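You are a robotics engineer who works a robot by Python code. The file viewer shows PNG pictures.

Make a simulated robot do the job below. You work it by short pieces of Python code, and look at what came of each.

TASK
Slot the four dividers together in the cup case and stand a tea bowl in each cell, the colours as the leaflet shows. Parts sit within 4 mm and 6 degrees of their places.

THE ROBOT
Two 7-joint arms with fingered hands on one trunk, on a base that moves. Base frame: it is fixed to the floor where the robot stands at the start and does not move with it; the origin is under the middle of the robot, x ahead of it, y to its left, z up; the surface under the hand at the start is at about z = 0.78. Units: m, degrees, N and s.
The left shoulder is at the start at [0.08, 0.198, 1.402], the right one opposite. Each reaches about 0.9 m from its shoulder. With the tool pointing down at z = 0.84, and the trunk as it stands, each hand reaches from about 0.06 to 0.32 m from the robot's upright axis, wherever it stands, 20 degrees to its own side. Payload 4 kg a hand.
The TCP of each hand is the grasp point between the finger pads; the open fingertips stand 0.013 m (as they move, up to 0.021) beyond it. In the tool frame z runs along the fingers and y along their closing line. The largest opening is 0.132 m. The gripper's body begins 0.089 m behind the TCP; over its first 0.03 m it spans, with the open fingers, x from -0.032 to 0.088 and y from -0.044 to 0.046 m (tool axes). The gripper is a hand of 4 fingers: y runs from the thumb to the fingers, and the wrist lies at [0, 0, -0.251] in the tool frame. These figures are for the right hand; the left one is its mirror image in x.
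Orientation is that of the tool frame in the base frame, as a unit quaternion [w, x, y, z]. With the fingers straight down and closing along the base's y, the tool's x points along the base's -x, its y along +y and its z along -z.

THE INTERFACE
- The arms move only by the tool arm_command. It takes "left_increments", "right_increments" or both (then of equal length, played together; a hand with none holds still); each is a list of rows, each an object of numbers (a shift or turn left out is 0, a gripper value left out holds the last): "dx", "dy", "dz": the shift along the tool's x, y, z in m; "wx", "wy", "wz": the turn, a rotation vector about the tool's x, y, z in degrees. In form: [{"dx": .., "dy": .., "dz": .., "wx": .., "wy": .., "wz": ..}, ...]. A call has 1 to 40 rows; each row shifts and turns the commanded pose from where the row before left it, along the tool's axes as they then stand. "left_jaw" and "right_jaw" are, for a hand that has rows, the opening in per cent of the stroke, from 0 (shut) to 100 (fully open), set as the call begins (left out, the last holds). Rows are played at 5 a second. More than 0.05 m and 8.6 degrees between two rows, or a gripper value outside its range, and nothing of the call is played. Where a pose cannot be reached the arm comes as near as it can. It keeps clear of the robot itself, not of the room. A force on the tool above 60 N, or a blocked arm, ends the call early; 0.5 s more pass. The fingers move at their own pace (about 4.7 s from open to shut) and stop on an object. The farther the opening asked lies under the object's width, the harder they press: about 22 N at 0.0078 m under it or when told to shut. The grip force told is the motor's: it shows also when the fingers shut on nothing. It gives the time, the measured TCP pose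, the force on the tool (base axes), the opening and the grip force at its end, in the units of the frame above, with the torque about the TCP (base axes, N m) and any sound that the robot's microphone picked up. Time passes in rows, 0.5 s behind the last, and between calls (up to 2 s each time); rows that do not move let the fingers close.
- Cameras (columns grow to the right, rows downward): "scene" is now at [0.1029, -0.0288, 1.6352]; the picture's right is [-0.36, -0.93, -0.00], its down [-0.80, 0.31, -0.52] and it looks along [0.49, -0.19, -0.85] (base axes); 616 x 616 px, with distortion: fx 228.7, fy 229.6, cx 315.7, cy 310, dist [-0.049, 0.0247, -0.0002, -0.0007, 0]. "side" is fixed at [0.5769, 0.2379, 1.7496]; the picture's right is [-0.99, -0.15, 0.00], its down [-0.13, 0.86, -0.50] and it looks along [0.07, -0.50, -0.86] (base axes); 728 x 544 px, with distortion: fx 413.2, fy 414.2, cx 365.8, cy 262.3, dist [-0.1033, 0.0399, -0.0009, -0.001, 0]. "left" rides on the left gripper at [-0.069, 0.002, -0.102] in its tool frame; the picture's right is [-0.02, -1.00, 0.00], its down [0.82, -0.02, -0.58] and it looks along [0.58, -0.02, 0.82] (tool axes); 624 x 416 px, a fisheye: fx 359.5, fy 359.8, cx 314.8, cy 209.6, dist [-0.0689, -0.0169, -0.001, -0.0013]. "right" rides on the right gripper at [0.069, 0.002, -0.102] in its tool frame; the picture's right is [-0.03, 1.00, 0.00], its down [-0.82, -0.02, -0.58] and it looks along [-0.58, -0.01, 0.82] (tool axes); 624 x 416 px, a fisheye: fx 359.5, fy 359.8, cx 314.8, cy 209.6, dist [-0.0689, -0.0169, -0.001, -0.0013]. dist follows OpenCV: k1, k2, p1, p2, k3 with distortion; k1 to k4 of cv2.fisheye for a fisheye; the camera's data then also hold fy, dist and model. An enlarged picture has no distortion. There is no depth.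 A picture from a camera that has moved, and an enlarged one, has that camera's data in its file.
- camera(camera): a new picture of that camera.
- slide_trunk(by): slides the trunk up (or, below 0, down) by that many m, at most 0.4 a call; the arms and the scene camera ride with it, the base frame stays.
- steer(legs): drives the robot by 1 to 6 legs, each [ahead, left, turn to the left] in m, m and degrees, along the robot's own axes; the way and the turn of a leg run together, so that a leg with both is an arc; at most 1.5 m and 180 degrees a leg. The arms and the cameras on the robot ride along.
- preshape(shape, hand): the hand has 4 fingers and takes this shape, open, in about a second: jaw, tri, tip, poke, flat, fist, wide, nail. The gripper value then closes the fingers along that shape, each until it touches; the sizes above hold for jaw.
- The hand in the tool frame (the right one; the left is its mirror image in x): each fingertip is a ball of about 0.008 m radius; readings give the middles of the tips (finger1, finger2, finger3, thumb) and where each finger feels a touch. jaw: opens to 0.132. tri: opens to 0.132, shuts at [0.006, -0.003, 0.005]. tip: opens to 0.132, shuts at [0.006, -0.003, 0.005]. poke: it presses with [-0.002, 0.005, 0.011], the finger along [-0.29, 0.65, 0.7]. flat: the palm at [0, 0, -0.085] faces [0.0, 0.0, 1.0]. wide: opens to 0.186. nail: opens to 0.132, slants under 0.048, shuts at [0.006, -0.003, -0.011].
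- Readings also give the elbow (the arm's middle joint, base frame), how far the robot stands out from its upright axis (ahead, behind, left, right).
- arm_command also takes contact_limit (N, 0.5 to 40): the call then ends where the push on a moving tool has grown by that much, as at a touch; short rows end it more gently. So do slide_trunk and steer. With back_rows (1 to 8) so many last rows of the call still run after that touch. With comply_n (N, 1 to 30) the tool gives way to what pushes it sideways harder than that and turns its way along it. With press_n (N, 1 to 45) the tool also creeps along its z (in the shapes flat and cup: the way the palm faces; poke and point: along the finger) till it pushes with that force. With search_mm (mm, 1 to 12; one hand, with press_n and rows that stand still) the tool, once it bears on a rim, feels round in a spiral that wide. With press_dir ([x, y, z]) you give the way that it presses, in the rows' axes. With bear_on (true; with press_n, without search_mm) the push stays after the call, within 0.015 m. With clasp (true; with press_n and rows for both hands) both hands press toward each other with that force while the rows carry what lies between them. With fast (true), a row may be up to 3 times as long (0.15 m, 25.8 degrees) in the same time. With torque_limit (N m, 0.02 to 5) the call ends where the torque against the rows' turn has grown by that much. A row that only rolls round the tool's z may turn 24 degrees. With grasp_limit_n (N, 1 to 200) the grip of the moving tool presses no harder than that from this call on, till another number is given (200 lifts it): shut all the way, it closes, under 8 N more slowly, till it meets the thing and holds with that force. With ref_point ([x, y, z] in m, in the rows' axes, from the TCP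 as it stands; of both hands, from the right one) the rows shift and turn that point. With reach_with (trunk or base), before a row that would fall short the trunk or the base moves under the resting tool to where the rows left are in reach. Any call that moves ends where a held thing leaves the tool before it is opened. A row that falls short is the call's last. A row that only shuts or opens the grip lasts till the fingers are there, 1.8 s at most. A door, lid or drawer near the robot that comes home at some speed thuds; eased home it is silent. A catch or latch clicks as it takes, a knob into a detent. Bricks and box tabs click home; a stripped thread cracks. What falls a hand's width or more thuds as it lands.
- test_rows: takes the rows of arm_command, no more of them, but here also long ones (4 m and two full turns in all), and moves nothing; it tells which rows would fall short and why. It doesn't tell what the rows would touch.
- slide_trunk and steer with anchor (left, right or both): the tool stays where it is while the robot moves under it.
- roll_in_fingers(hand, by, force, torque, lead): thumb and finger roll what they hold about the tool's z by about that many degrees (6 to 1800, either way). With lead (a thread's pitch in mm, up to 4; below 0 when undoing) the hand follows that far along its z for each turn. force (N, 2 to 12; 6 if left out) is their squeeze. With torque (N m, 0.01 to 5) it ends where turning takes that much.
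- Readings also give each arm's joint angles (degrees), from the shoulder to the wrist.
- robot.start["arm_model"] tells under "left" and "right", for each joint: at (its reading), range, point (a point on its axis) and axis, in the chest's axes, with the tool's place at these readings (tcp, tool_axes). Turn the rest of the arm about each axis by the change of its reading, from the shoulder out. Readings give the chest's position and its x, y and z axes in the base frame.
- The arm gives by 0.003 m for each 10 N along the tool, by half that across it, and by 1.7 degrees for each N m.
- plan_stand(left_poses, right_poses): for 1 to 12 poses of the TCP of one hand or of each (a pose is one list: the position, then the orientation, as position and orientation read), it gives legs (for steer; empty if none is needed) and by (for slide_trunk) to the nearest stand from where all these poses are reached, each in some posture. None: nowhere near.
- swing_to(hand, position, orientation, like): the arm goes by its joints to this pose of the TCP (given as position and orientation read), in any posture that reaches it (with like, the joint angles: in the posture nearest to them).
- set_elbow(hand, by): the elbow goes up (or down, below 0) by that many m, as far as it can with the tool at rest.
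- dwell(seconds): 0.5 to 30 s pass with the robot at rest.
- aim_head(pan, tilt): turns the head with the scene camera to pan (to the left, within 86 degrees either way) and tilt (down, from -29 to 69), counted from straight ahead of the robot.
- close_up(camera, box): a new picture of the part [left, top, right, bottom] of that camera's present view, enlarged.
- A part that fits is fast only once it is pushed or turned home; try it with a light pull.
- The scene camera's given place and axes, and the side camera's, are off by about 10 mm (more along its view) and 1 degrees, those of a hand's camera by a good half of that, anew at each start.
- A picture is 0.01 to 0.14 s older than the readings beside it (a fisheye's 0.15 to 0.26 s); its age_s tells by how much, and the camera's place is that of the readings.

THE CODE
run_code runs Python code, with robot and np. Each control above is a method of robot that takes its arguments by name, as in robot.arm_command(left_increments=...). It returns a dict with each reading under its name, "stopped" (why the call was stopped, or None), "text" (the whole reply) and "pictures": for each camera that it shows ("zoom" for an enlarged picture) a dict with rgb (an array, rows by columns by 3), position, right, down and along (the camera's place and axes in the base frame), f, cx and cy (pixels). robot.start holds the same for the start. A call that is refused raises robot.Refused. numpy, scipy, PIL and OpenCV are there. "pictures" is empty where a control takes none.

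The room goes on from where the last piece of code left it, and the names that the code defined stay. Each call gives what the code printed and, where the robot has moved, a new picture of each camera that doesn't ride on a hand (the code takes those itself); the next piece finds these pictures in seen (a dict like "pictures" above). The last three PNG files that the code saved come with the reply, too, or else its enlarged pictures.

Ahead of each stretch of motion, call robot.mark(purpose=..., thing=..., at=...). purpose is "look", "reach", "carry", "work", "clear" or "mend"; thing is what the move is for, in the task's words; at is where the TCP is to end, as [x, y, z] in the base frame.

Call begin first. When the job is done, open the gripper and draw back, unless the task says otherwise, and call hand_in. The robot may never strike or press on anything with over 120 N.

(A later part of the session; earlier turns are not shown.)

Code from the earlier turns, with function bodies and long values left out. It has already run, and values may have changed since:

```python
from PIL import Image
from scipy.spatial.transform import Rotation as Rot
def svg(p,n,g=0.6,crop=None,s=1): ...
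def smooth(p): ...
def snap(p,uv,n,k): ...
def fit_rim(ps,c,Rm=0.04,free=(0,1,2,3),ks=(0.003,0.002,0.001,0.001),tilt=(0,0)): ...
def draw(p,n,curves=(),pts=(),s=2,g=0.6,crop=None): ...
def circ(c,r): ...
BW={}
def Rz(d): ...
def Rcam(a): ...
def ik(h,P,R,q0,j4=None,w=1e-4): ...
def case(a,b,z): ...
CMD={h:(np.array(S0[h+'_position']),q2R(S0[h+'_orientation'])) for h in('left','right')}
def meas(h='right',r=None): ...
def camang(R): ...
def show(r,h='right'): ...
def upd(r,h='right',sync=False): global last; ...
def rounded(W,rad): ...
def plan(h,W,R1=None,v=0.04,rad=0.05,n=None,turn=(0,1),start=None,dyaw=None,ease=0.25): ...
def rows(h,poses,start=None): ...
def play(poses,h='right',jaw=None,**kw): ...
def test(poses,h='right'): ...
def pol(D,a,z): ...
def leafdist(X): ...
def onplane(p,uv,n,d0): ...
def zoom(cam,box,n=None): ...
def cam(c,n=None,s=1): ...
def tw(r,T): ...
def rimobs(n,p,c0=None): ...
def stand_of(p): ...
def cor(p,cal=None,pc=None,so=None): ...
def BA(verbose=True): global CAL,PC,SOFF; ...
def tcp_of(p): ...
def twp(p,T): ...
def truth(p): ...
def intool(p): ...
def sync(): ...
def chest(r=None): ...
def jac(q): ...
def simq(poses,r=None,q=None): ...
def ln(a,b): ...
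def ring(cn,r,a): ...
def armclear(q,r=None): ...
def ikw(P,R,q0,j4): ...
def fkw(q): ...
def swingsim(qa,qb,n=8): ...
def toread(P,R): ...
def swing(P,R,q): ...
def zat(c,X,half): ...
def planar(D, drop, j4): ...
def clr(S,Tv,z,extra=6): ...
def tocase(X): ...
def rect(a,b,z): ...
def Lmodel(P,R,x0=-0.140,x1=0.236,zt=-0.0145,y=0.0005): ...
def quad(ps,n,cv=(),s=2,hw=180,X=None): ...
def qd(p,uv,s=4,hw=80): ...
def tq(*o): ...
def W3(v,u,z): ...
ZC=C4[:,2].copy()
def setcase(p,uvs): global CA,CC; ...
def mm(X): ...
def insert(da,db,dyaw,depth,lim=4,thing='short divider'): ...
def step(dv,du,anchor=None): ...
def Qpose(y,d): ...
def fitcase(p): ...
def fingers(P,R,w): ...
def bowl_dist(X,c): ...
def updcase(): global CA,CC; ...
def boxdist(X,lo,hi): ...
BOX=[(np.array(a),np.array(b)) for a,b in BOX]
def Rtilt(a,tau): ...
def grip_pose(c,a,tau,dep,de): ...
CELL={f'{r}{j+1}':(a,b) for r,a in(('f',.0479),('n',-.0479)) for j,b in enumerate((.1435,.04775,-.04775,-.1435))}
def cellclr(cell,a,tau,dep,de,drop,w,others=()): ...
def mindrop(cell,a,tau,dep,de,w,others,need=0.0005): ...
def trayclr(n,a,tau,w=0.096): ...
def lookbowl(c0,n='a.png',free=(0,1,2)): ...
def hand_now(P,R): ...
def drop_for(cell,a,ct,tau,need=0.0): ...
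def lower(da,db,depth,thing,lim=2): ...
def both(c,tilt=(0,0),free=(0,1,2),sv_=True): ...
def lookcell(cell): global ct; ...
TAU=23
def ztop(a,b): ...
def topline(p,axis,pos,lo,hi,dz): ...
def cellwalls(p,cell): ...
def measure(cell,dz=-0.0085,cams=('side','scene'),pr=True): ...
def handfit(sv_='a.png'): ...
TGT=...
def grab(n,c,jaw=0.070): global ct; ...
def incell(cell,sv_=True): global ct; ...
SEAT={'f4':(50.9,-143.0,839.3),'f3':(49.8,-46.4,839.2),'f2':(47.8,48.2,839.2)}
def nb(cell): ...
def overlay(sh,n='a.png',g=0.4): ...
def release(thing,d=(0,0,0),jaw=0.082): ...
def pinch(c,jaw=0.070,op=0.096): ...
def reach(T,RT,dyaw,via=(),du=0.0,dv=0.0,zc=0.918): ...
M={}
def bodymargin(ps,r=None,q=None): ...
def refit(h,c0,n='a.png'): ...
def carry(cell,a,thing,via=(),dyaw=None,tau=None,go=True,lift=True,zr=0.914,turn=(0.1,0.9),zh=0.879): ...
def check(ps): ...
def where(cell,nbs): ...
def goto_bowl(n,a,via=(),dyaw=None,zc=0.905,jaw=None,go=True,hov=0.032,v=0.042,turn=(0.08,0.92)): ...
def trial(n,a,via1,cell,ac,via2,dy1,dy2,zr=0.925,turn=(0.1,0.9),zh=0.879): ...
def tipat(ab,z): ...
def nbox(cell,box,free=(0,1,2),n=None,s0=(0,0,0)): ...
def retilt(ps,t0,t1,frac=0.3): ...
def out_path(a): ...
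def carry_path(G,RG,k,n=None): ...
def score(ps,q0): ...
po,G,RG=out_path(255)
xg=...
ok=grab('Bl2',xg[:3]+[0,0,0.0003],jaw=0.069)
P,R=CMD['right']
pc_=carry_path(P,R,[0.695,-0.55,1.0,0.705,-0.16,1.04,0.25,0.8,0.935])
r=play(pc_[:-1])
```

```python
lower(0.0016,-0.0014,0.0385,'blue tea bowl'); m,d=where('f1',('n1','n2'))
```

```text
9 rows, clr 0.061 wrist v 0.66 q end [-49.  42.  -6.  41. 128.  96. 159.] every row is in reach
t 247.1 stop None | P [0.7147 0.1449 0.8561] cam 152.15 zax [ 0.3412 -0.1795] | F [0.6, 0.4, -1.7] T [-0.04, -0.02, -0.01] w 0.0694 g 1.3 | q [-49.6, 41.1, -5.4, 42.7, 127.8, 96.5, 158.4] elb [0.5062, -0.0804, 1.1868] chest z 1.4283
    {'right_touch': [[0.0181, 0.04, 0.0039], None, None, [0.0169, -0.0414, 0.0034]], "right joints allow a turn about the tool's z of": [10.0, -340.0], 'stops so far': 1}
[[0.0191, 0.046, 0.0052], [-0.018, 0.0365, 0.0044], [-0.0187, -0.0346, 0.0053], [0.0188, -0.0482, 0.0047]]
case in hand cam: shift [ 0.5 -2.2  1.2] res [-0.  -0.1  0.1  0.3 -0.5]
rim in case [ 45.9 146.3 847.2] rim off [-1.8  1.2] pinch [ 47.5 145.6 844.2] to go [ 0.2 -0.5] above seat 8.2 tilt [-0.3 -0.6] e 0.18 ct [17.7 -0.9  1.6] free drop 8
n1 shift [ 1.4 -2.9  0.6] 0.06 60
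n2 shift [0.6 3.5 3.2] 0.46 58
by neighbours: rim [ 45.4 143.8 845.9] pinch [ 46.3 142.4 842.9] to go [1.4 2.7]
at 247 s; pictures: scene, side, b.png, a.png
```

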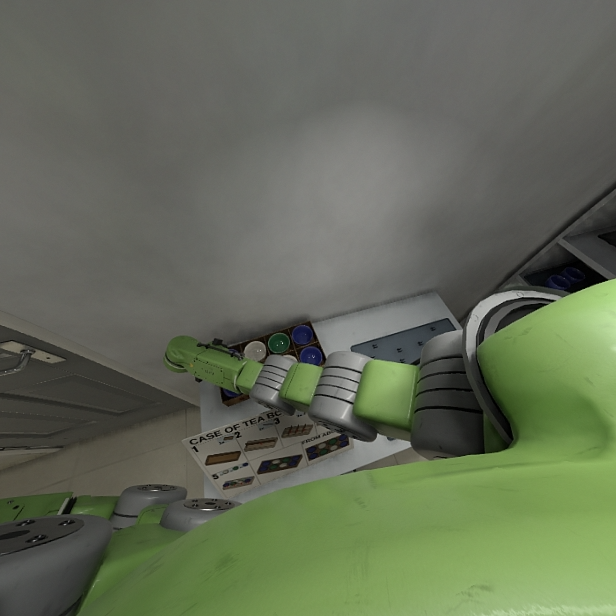

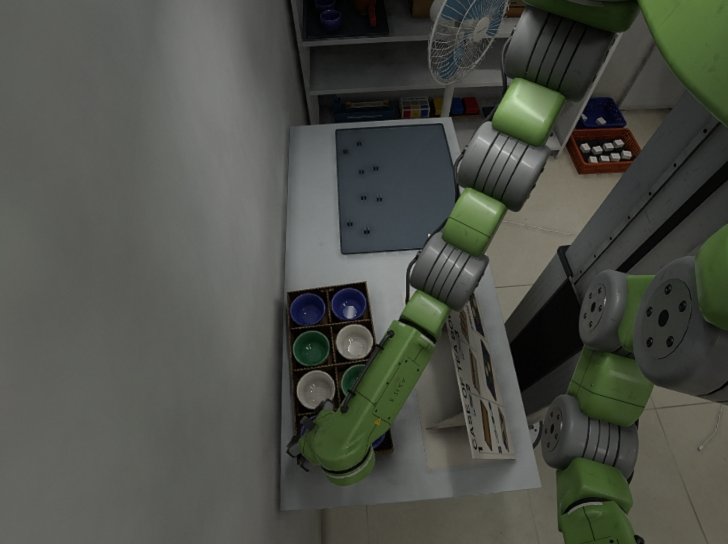

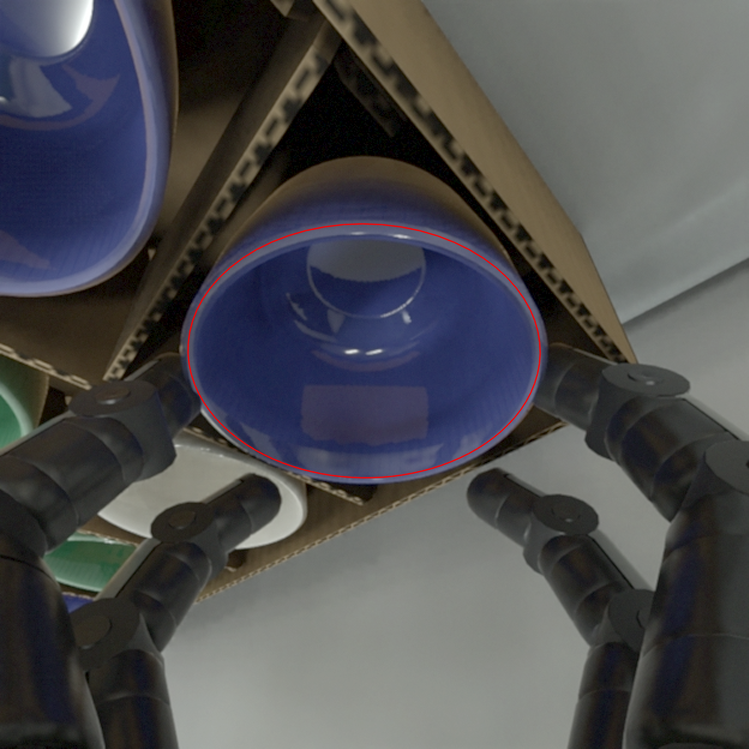

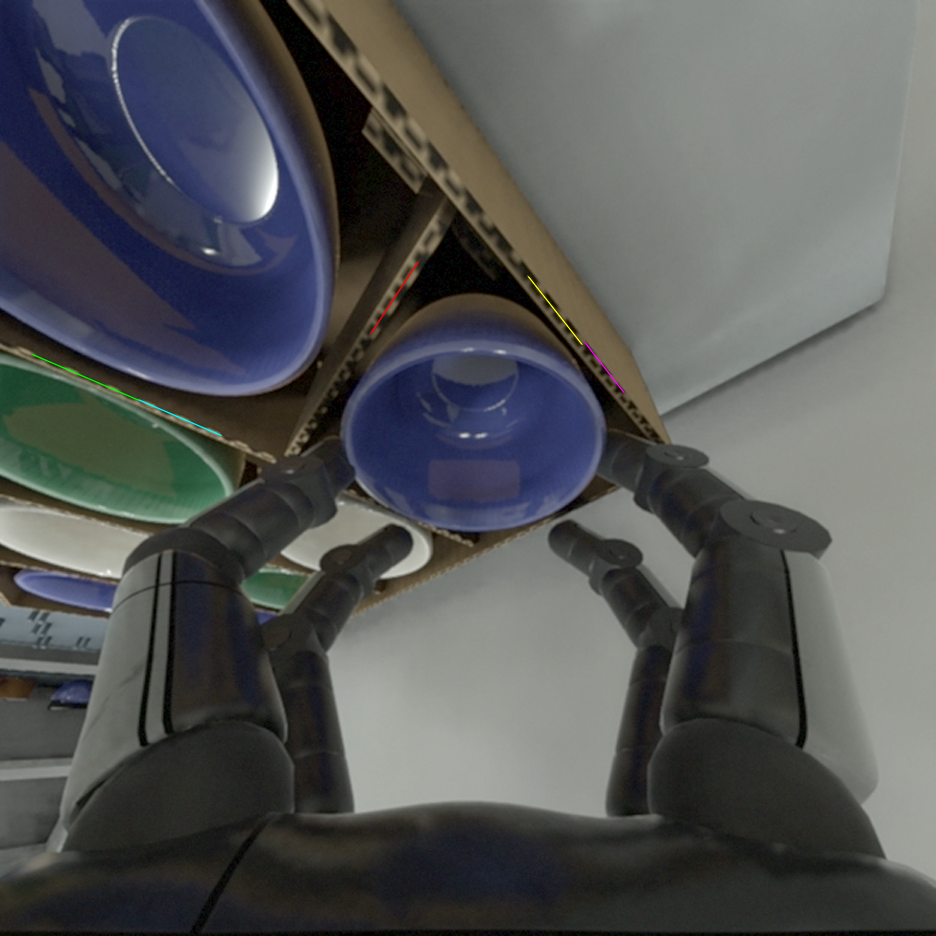

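```python
release('blue tea bowl',(0.0007,0.0003,-0.0012)); ct=np.array([0.018,-0.001,0.009]); m,d=where('f1',('n1',))
```

```text
t 248.4 stop None | P [0.7161 0.1449 0.8565] cam 152.03 zax [ 0.3392 -0.1794] | F [-0.7, -1.1, -0.7] T [0.01, -0.01, 0.01] w 0.0817 g 0.1 | q [-49.5, 41.6, -5.7, 42.0, 128.2, 95.8, 158.8] elb [0.5083, -0.0761, 1.1852] chest z 1.4285
    {'left_mean force': [-0.17, -0.09, 0.08], 'right_mean force': [-0.17, -0.87, 0.43], 'right_touch': [[0.0252, 0.0573, 0.0], None, None, None], "right joints allow a turn about the tool's z of": [10.0, -340.0], 'stops so far': 1}
[[0.0178, 0.0488, 0.0055], [-0.018, 0.0485, 0.0056], [-0.0178, -0.048, 0.0049], [0.0182, -0.0498, 0.0058]]
case in hand cam: shift [ 1.2 -2.2  0.4] res [-0.1 -0.   1.  -0.2  0.5 -1.8  0.8  0.  -1.1]
rim in case [ 46.3 144.5 839.1] rim off [-1.4 -0.6] pinch [ 48.  144.8 843.7] to go [-0.3  0.3] above seat 0.1 tilt [-0.1  0.3] e 0.06 ct [20.  -1.8  8.9] free drop 2
n1 shift [ 2.4 -2.5  0. ] 0.05 59
by neighbours: rim [ 45.1 144.8 838.9] pinch [ 45.7 144.  843.5] to go [2.  1.1]
at 248 s; pictures: scene, side, b.png, a.png
```

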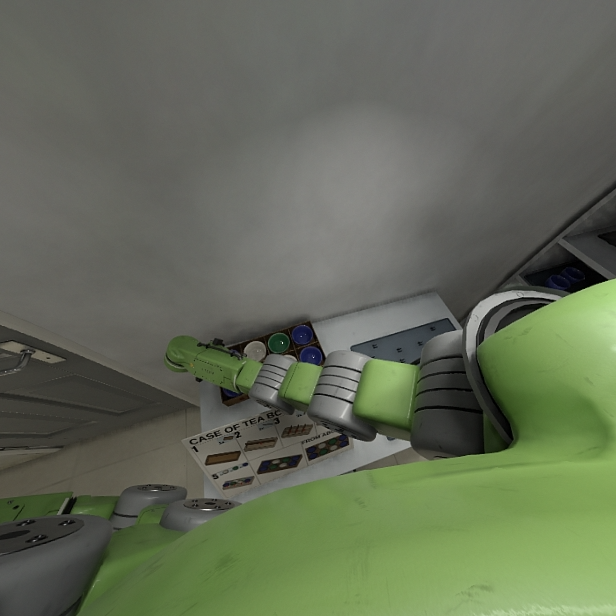

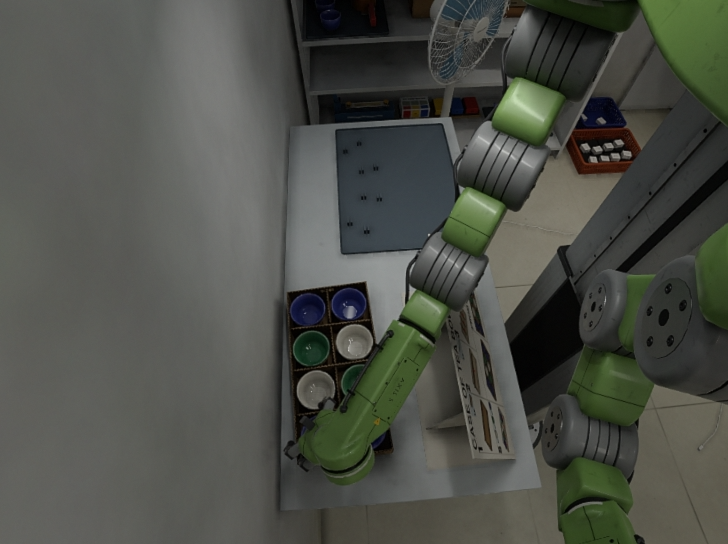

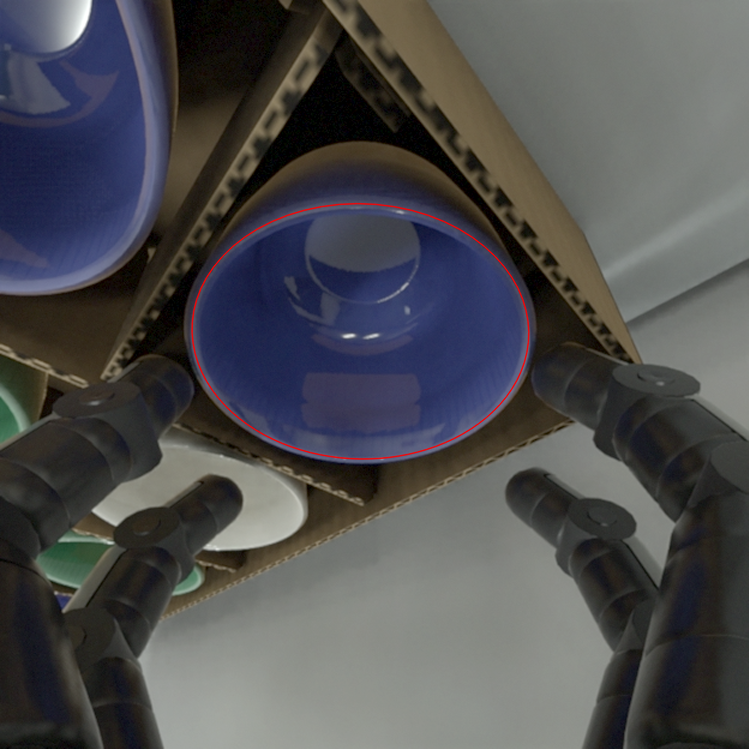

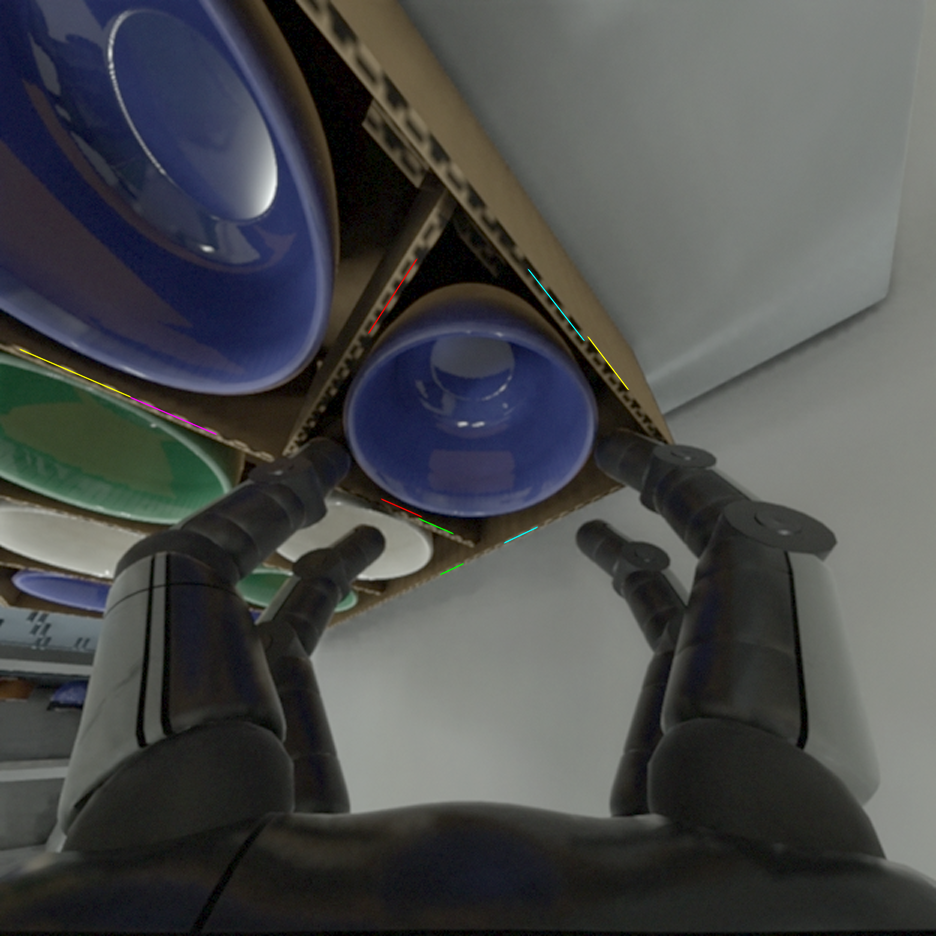

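```python
P,R=CMD['right']; E=W3(0.685,-0.47,1.03)
ps=plan('right',[np.r_[P[:2],0.935],W3(0.705,-0.16,1.04),E],Rtilt(205,TAU),v=0.04,rad=[0.03,0.1],turn=(0.3,1),ease=0.25)
print(score(ps+[(W3(0.69,-0.55,1.0),ps[-1][1])],None))
if check(ps):
    robot.mark(purpose='clear',thing='cup case',at=E.tolist())
    r=play(ps); updcase()
    v=zoom('side',[250,275,450,475]); s=zat('scene',case(0,0,0.83),62); svg(v,'a.png',s=1.5); svg(s,'b.png',s=1.6)
    l=zoom('scene',[180,370,365,520]); svg(l,'c.png',s=1.8)
```

```text
(0.034, np.float64(0.777), np.float64(-27.0), np.float64(152.5), np.float64(0.64))
18 rows, clr 0.034 wrist v 0.659 q end [ 29. -25.  39. 109. 146. 132.  10.] every row is in reach
t 253.1 stop None | P [ 0.7702 -0.3116  1.0272] cam 205.11 zax [0.3544 0.1673] | F [0.2, 0.7, 0.3] T [0.03, 0.02, 0.02] w 0.0821 g 0.0 | q [28.5, -25.0, 37.9, 109.8, 147.2, 130.4, 10.8] elb [0.4087, -0.2943, 1.1228] chest z 1.4311
    {"right joints allow a turn about the tool's z of": [160.0, -180.0], 'stops so far': 1}
case moved [ 0.4 -1.2] 0.02 0.73 100
at 253 s; pictures: scene, side, a.png, b.png, c.png
```

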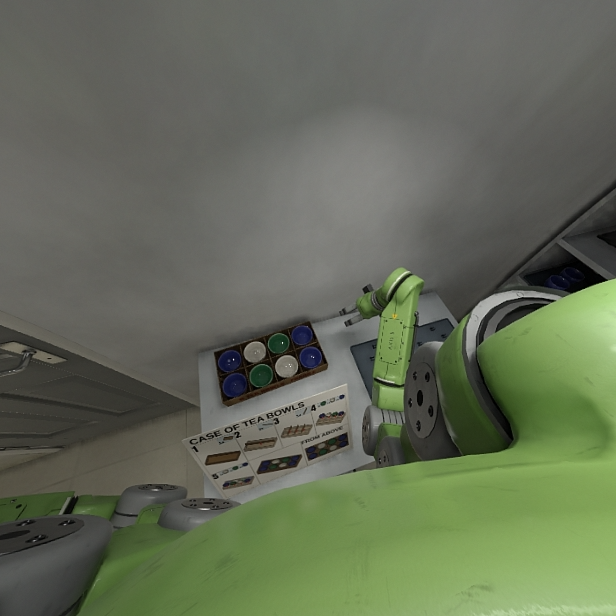

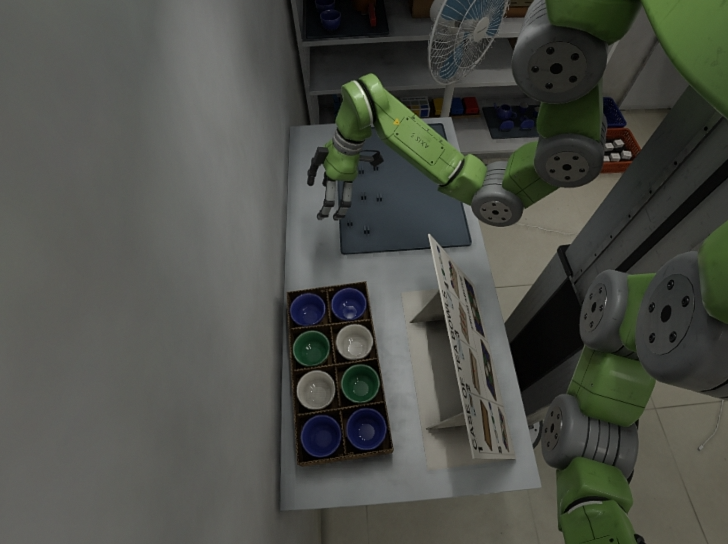

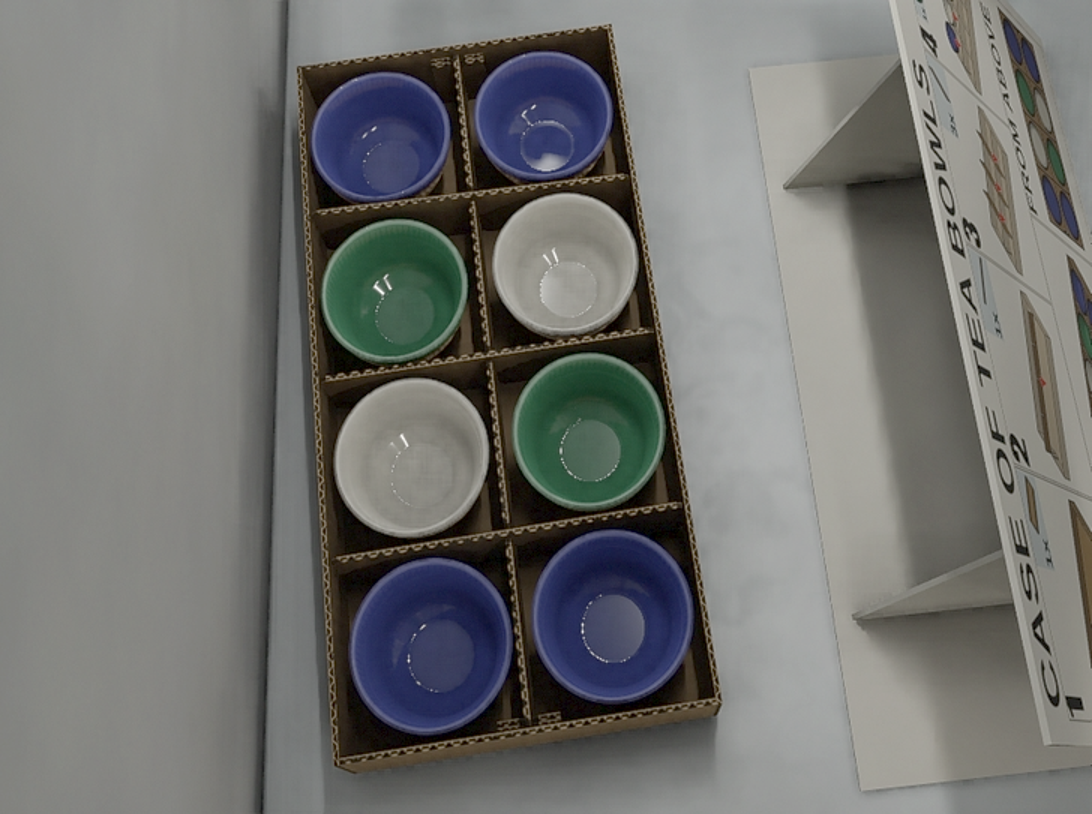

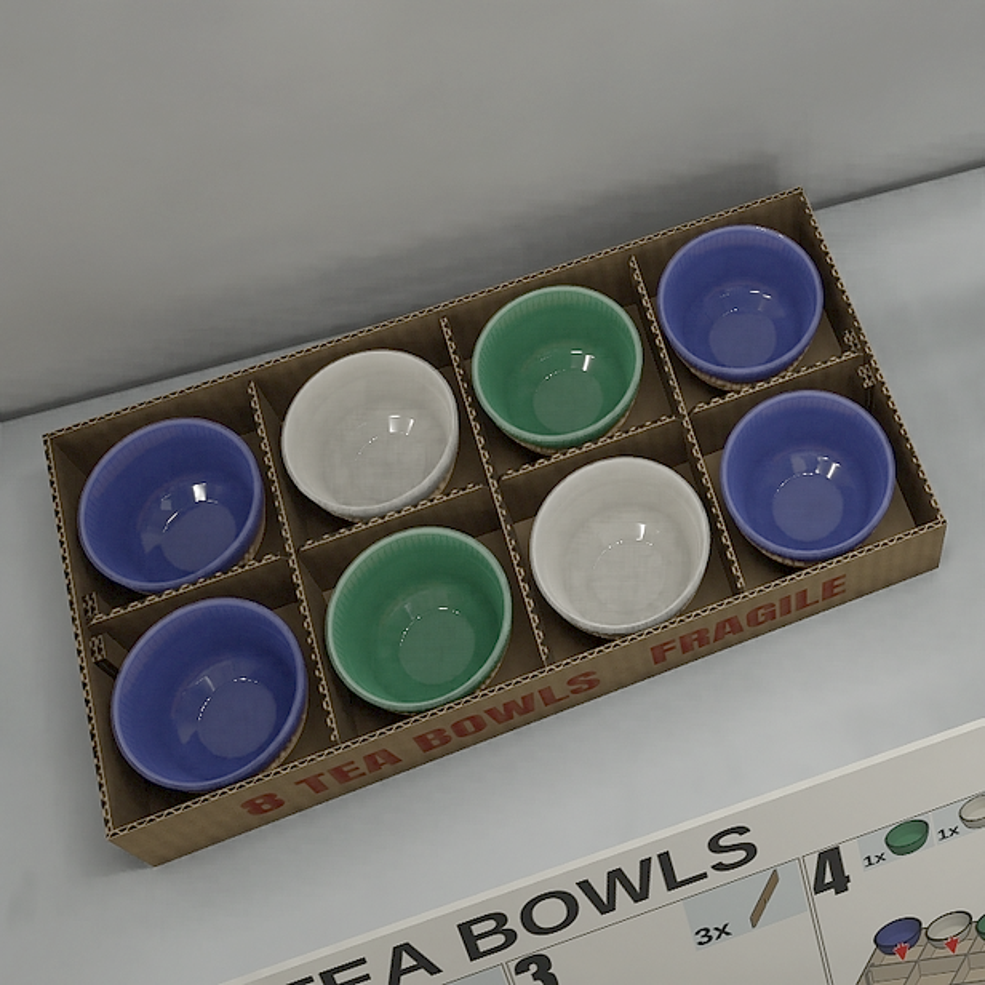

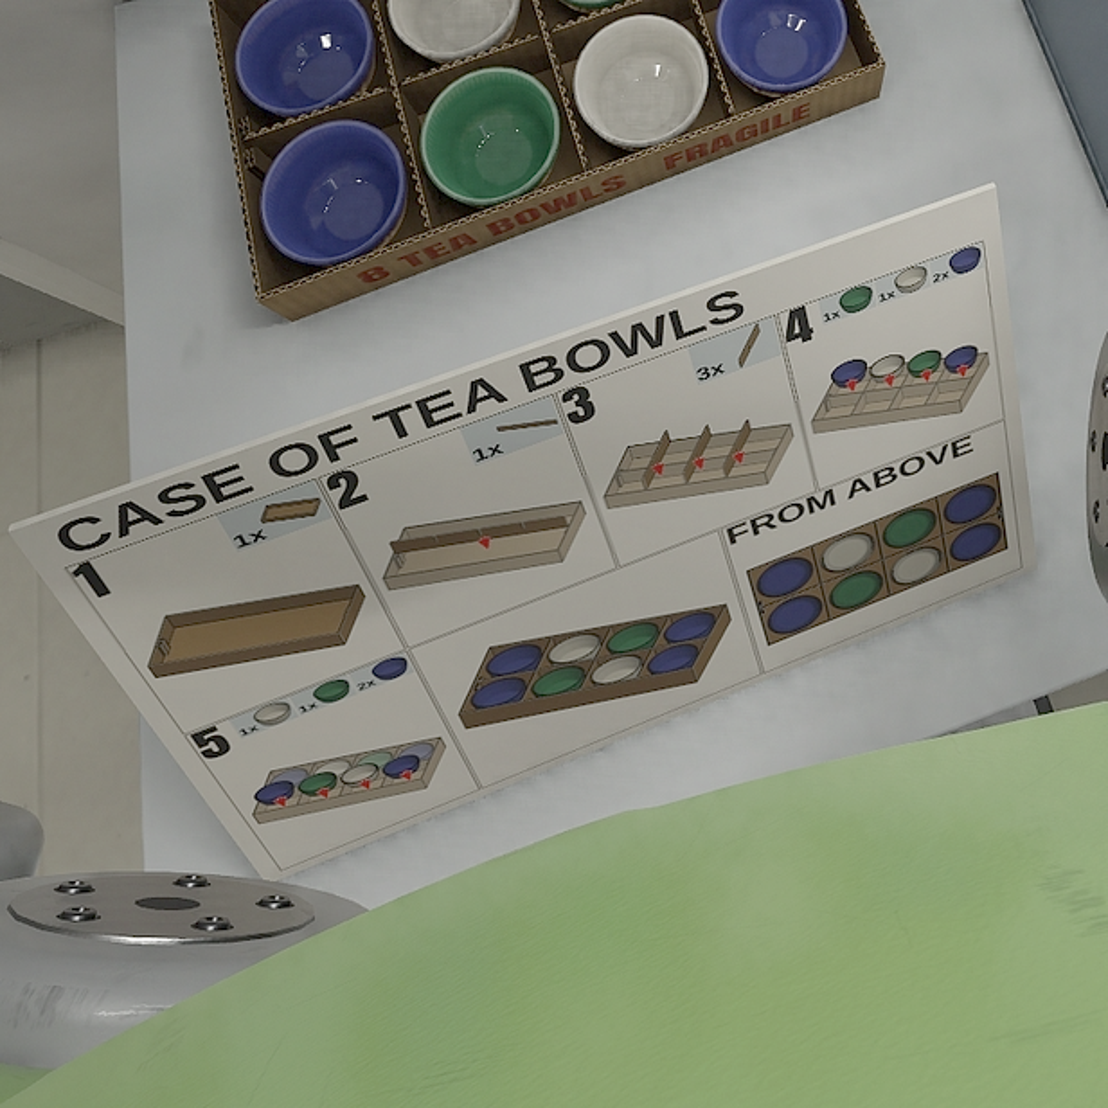

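```python
SEAT['f1']=(45.7,144.6,839.1)
ZC_old=ZC; ZC=[0.8452]*4
for cm,half in (('side',50),('scene',40)):
    Wl={}; Bo={}
    for c in CELL:
        a,b=CELL[c]; p=zat(cm,case(a,b,0.829),half)
        al=[-0.0958,0,0.0958]; bl=[-0.192,-0.0955,0,0.0965,0.1925]; ia=np.searchsorted(al,a); ib=np.searchsorted(bl,b)
        Wl[c]=np.array([topline(p,0,q,b-.032,b+.032,0 if abs(q)>.09 else -.0033) for q in al[ia-1:ia+1]]+[topline(p,1,q,a-.028,a+.028,0 if abs(q)>.18 else -.0033) for q in bl[ib-1:ib+1]])*1000
        fits=[fit_rim([p],case(SEAT[c][0]/1000+da,SEAT[c][1]/1000+db,0.8388),0.0405,free=(0,1),ks=(0.0015,0.001,0.001)) for da in(-.001,0,.001) for db in(-.0015,0,.0015)]
        y,e_,k=min(fits,key=lambda t:t[1]+0.01*(90-t[2])); y2,e2,_=fit_rim([p],y[:3],0.0405,free=(0,1,3),ks=(0.001,)); Bo[c]=np.r_[mm(y[:3])[0][:2],e_,y2[3]*1000]
    cb={r_:(Wl[r_+'1'][3]+Wl[r_+'4'][2])/2 for r_ in 'fn'}; Lb=np.mean([Wl[r_+'1'][3]-Wl[r_+'4'][2] for r_ in 'fn']); print(cm,'length',round(Lb,1))
    for i in '1234':
        ca=(Wl['f'+i][1]+Wl['n'+i][0])/2; wa=Wl['f'+i][1]-Wl['n'+i][0]
        for r_ in 'fn':
            c=r_+i; off=Bo[c][:2]-[ca+(1 if r_=='f' else -1)*wa/4,cb[r_]+(2.5-int(i))*Lb/4]
            print(' ',c,'off',off.round(1),'=',round(np.linalg.norm(off),1),'e',round(Bo[c][2],2),'R',round(Bo[c][3],1),'| width',round(wa,1),'long div',round(Wl['f'+i][0]-ca,1),'short',round(Wl[c][2]-cb[r_]-(2-int(i))*Lb/4,1))
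print('leaflet',np.abs(cam('side')['rgb'][380:460,470:520].astype(float).mean()), [k for k in robot.start['pictures']])
a0=robot.start['pictures']['side']['rgb']; a1=cam('side')['rgb']; Image.fromarray((255*(np.hstack([a0[:520,260:660],a1[:520,260:660]])/255.)**0.7).astype(np.uint8)).resize((1440,936)).save('a.png')
```

```text
side length 384.5
  f1 off [-2.3 -0.4] = 2.4 e 0.03 R 40.6 | width 192.7 long div 0.9 short 0.1
  n1 off [-0.8 -0.9] = 1.2 e 0.07 R 40.6 | width 192.7 long div 0.9 short -0.7
  f2 off [-0.4 -0.5] = 0.7 e 0.05 R 40.6 | width 192.5 long div 0.8 short -1.3
  n2 off [-1.4 -0.4] = 1.5 e 0.05 R 40.5 | width 192.5 long div 0.8 short -1.8
  f3 off [1.8 1.1] = 2.1 e 0.02 R 40.5 | width 192.4 long div 0.8 short -1.4
  n3 off [-1.2 -0.5] = 1.3 e 0.04 R 40.6 | width 192.4 long div 0.8 short 1.2
  f4 off [2.6 0.9] = 2.8 e 0.01 R 40.5 | width 192.3 long div 0.8 short 0.1
  n4 off [0.1 1.3] = 1.3 e 0.01 R 40.5 | width 192.3 long div 0.8 short -0.1
scene length 385.0
  f1 off [-2.9 -0.6] = 2.9 e 0.08 R 40.6 | width 191.4 long div 0.6 short -0.0
  n1 off [-1.3 -0.7] = 1.5 e 0.02 R 40.5 | width 191.4 long div 0.6 short -0.4
  f2 off [-0.8 -0.6] = 1.0 e 0.1 R 40.5 | width 191.6 long div 0.6 short -1.3
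  n2 off [-2.1 -0.3] = 2.1 e 0.0 R 40.5 | width 191.6 long div 0.6 short -2.0
  f3 off [1.3 1. ] = 1.6 e 0.09 R 40.4 | width 191.4 long div 0.8 short -1.1
  n3 off [-1.5 -0.4] = 1.6 e 0.01 R 40.5 | width 191.4 long div 0.8 short 1.3
  f4 off [2.5 0.8] = 2.6 e 0.09 R 40.4 | width 192.3 long div 1.3 short 0.1
  n4 off [-0.2  1.3] = 1.3 e 0.0 R 40.5 | width 192.3 long div 1.3 short -0.1
leaflet 94.02666666666667 ['scene', 'right', 'left', 'side']
at 253 s; pictures: a.png
```

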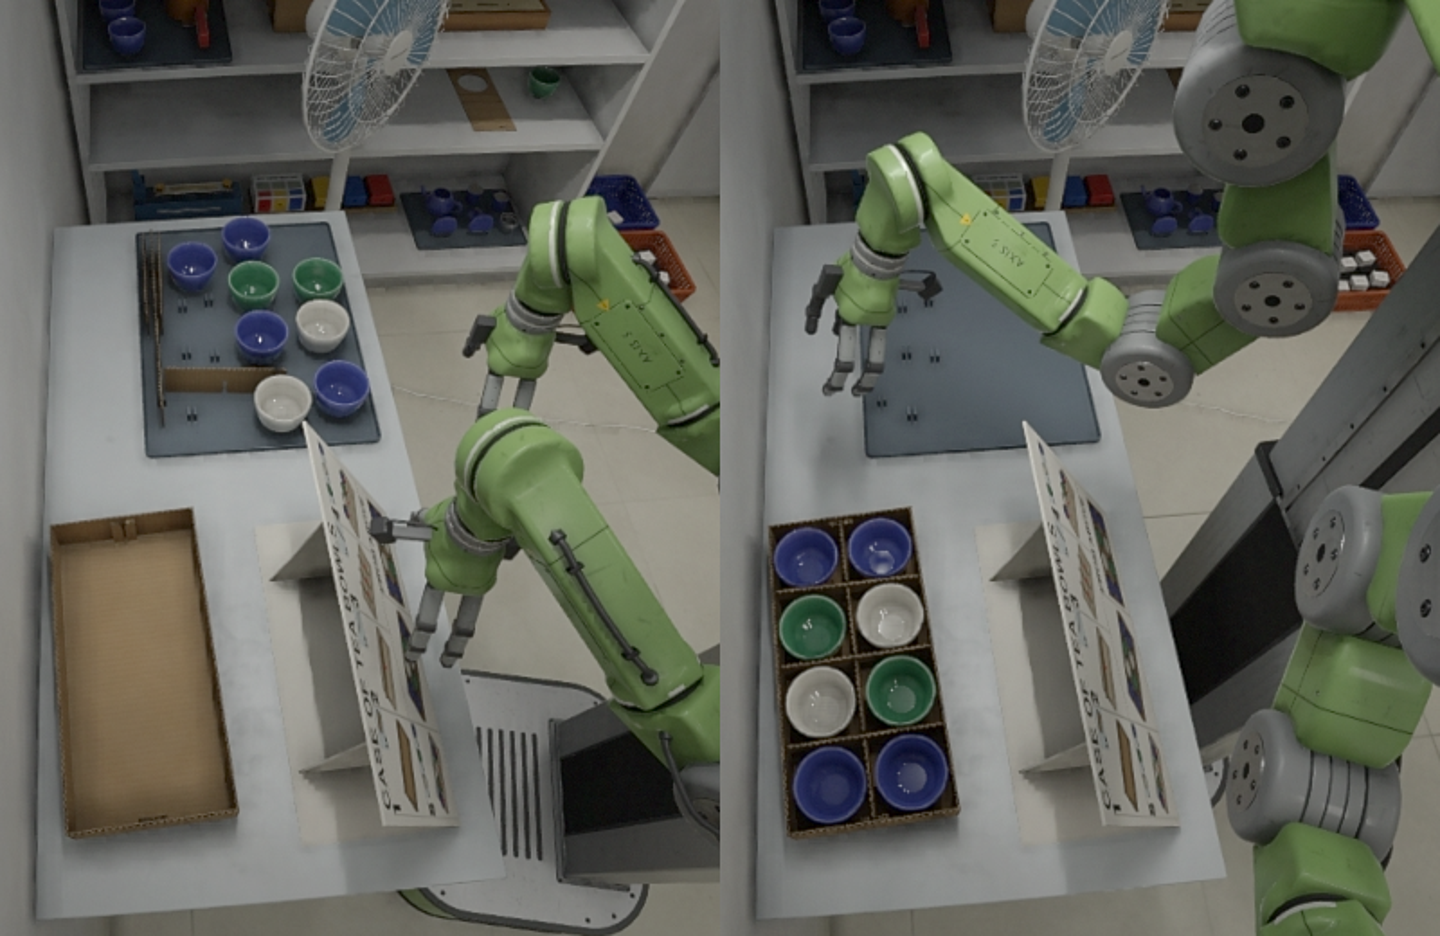

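Request:
hand_in()

```text
Handed in.
```

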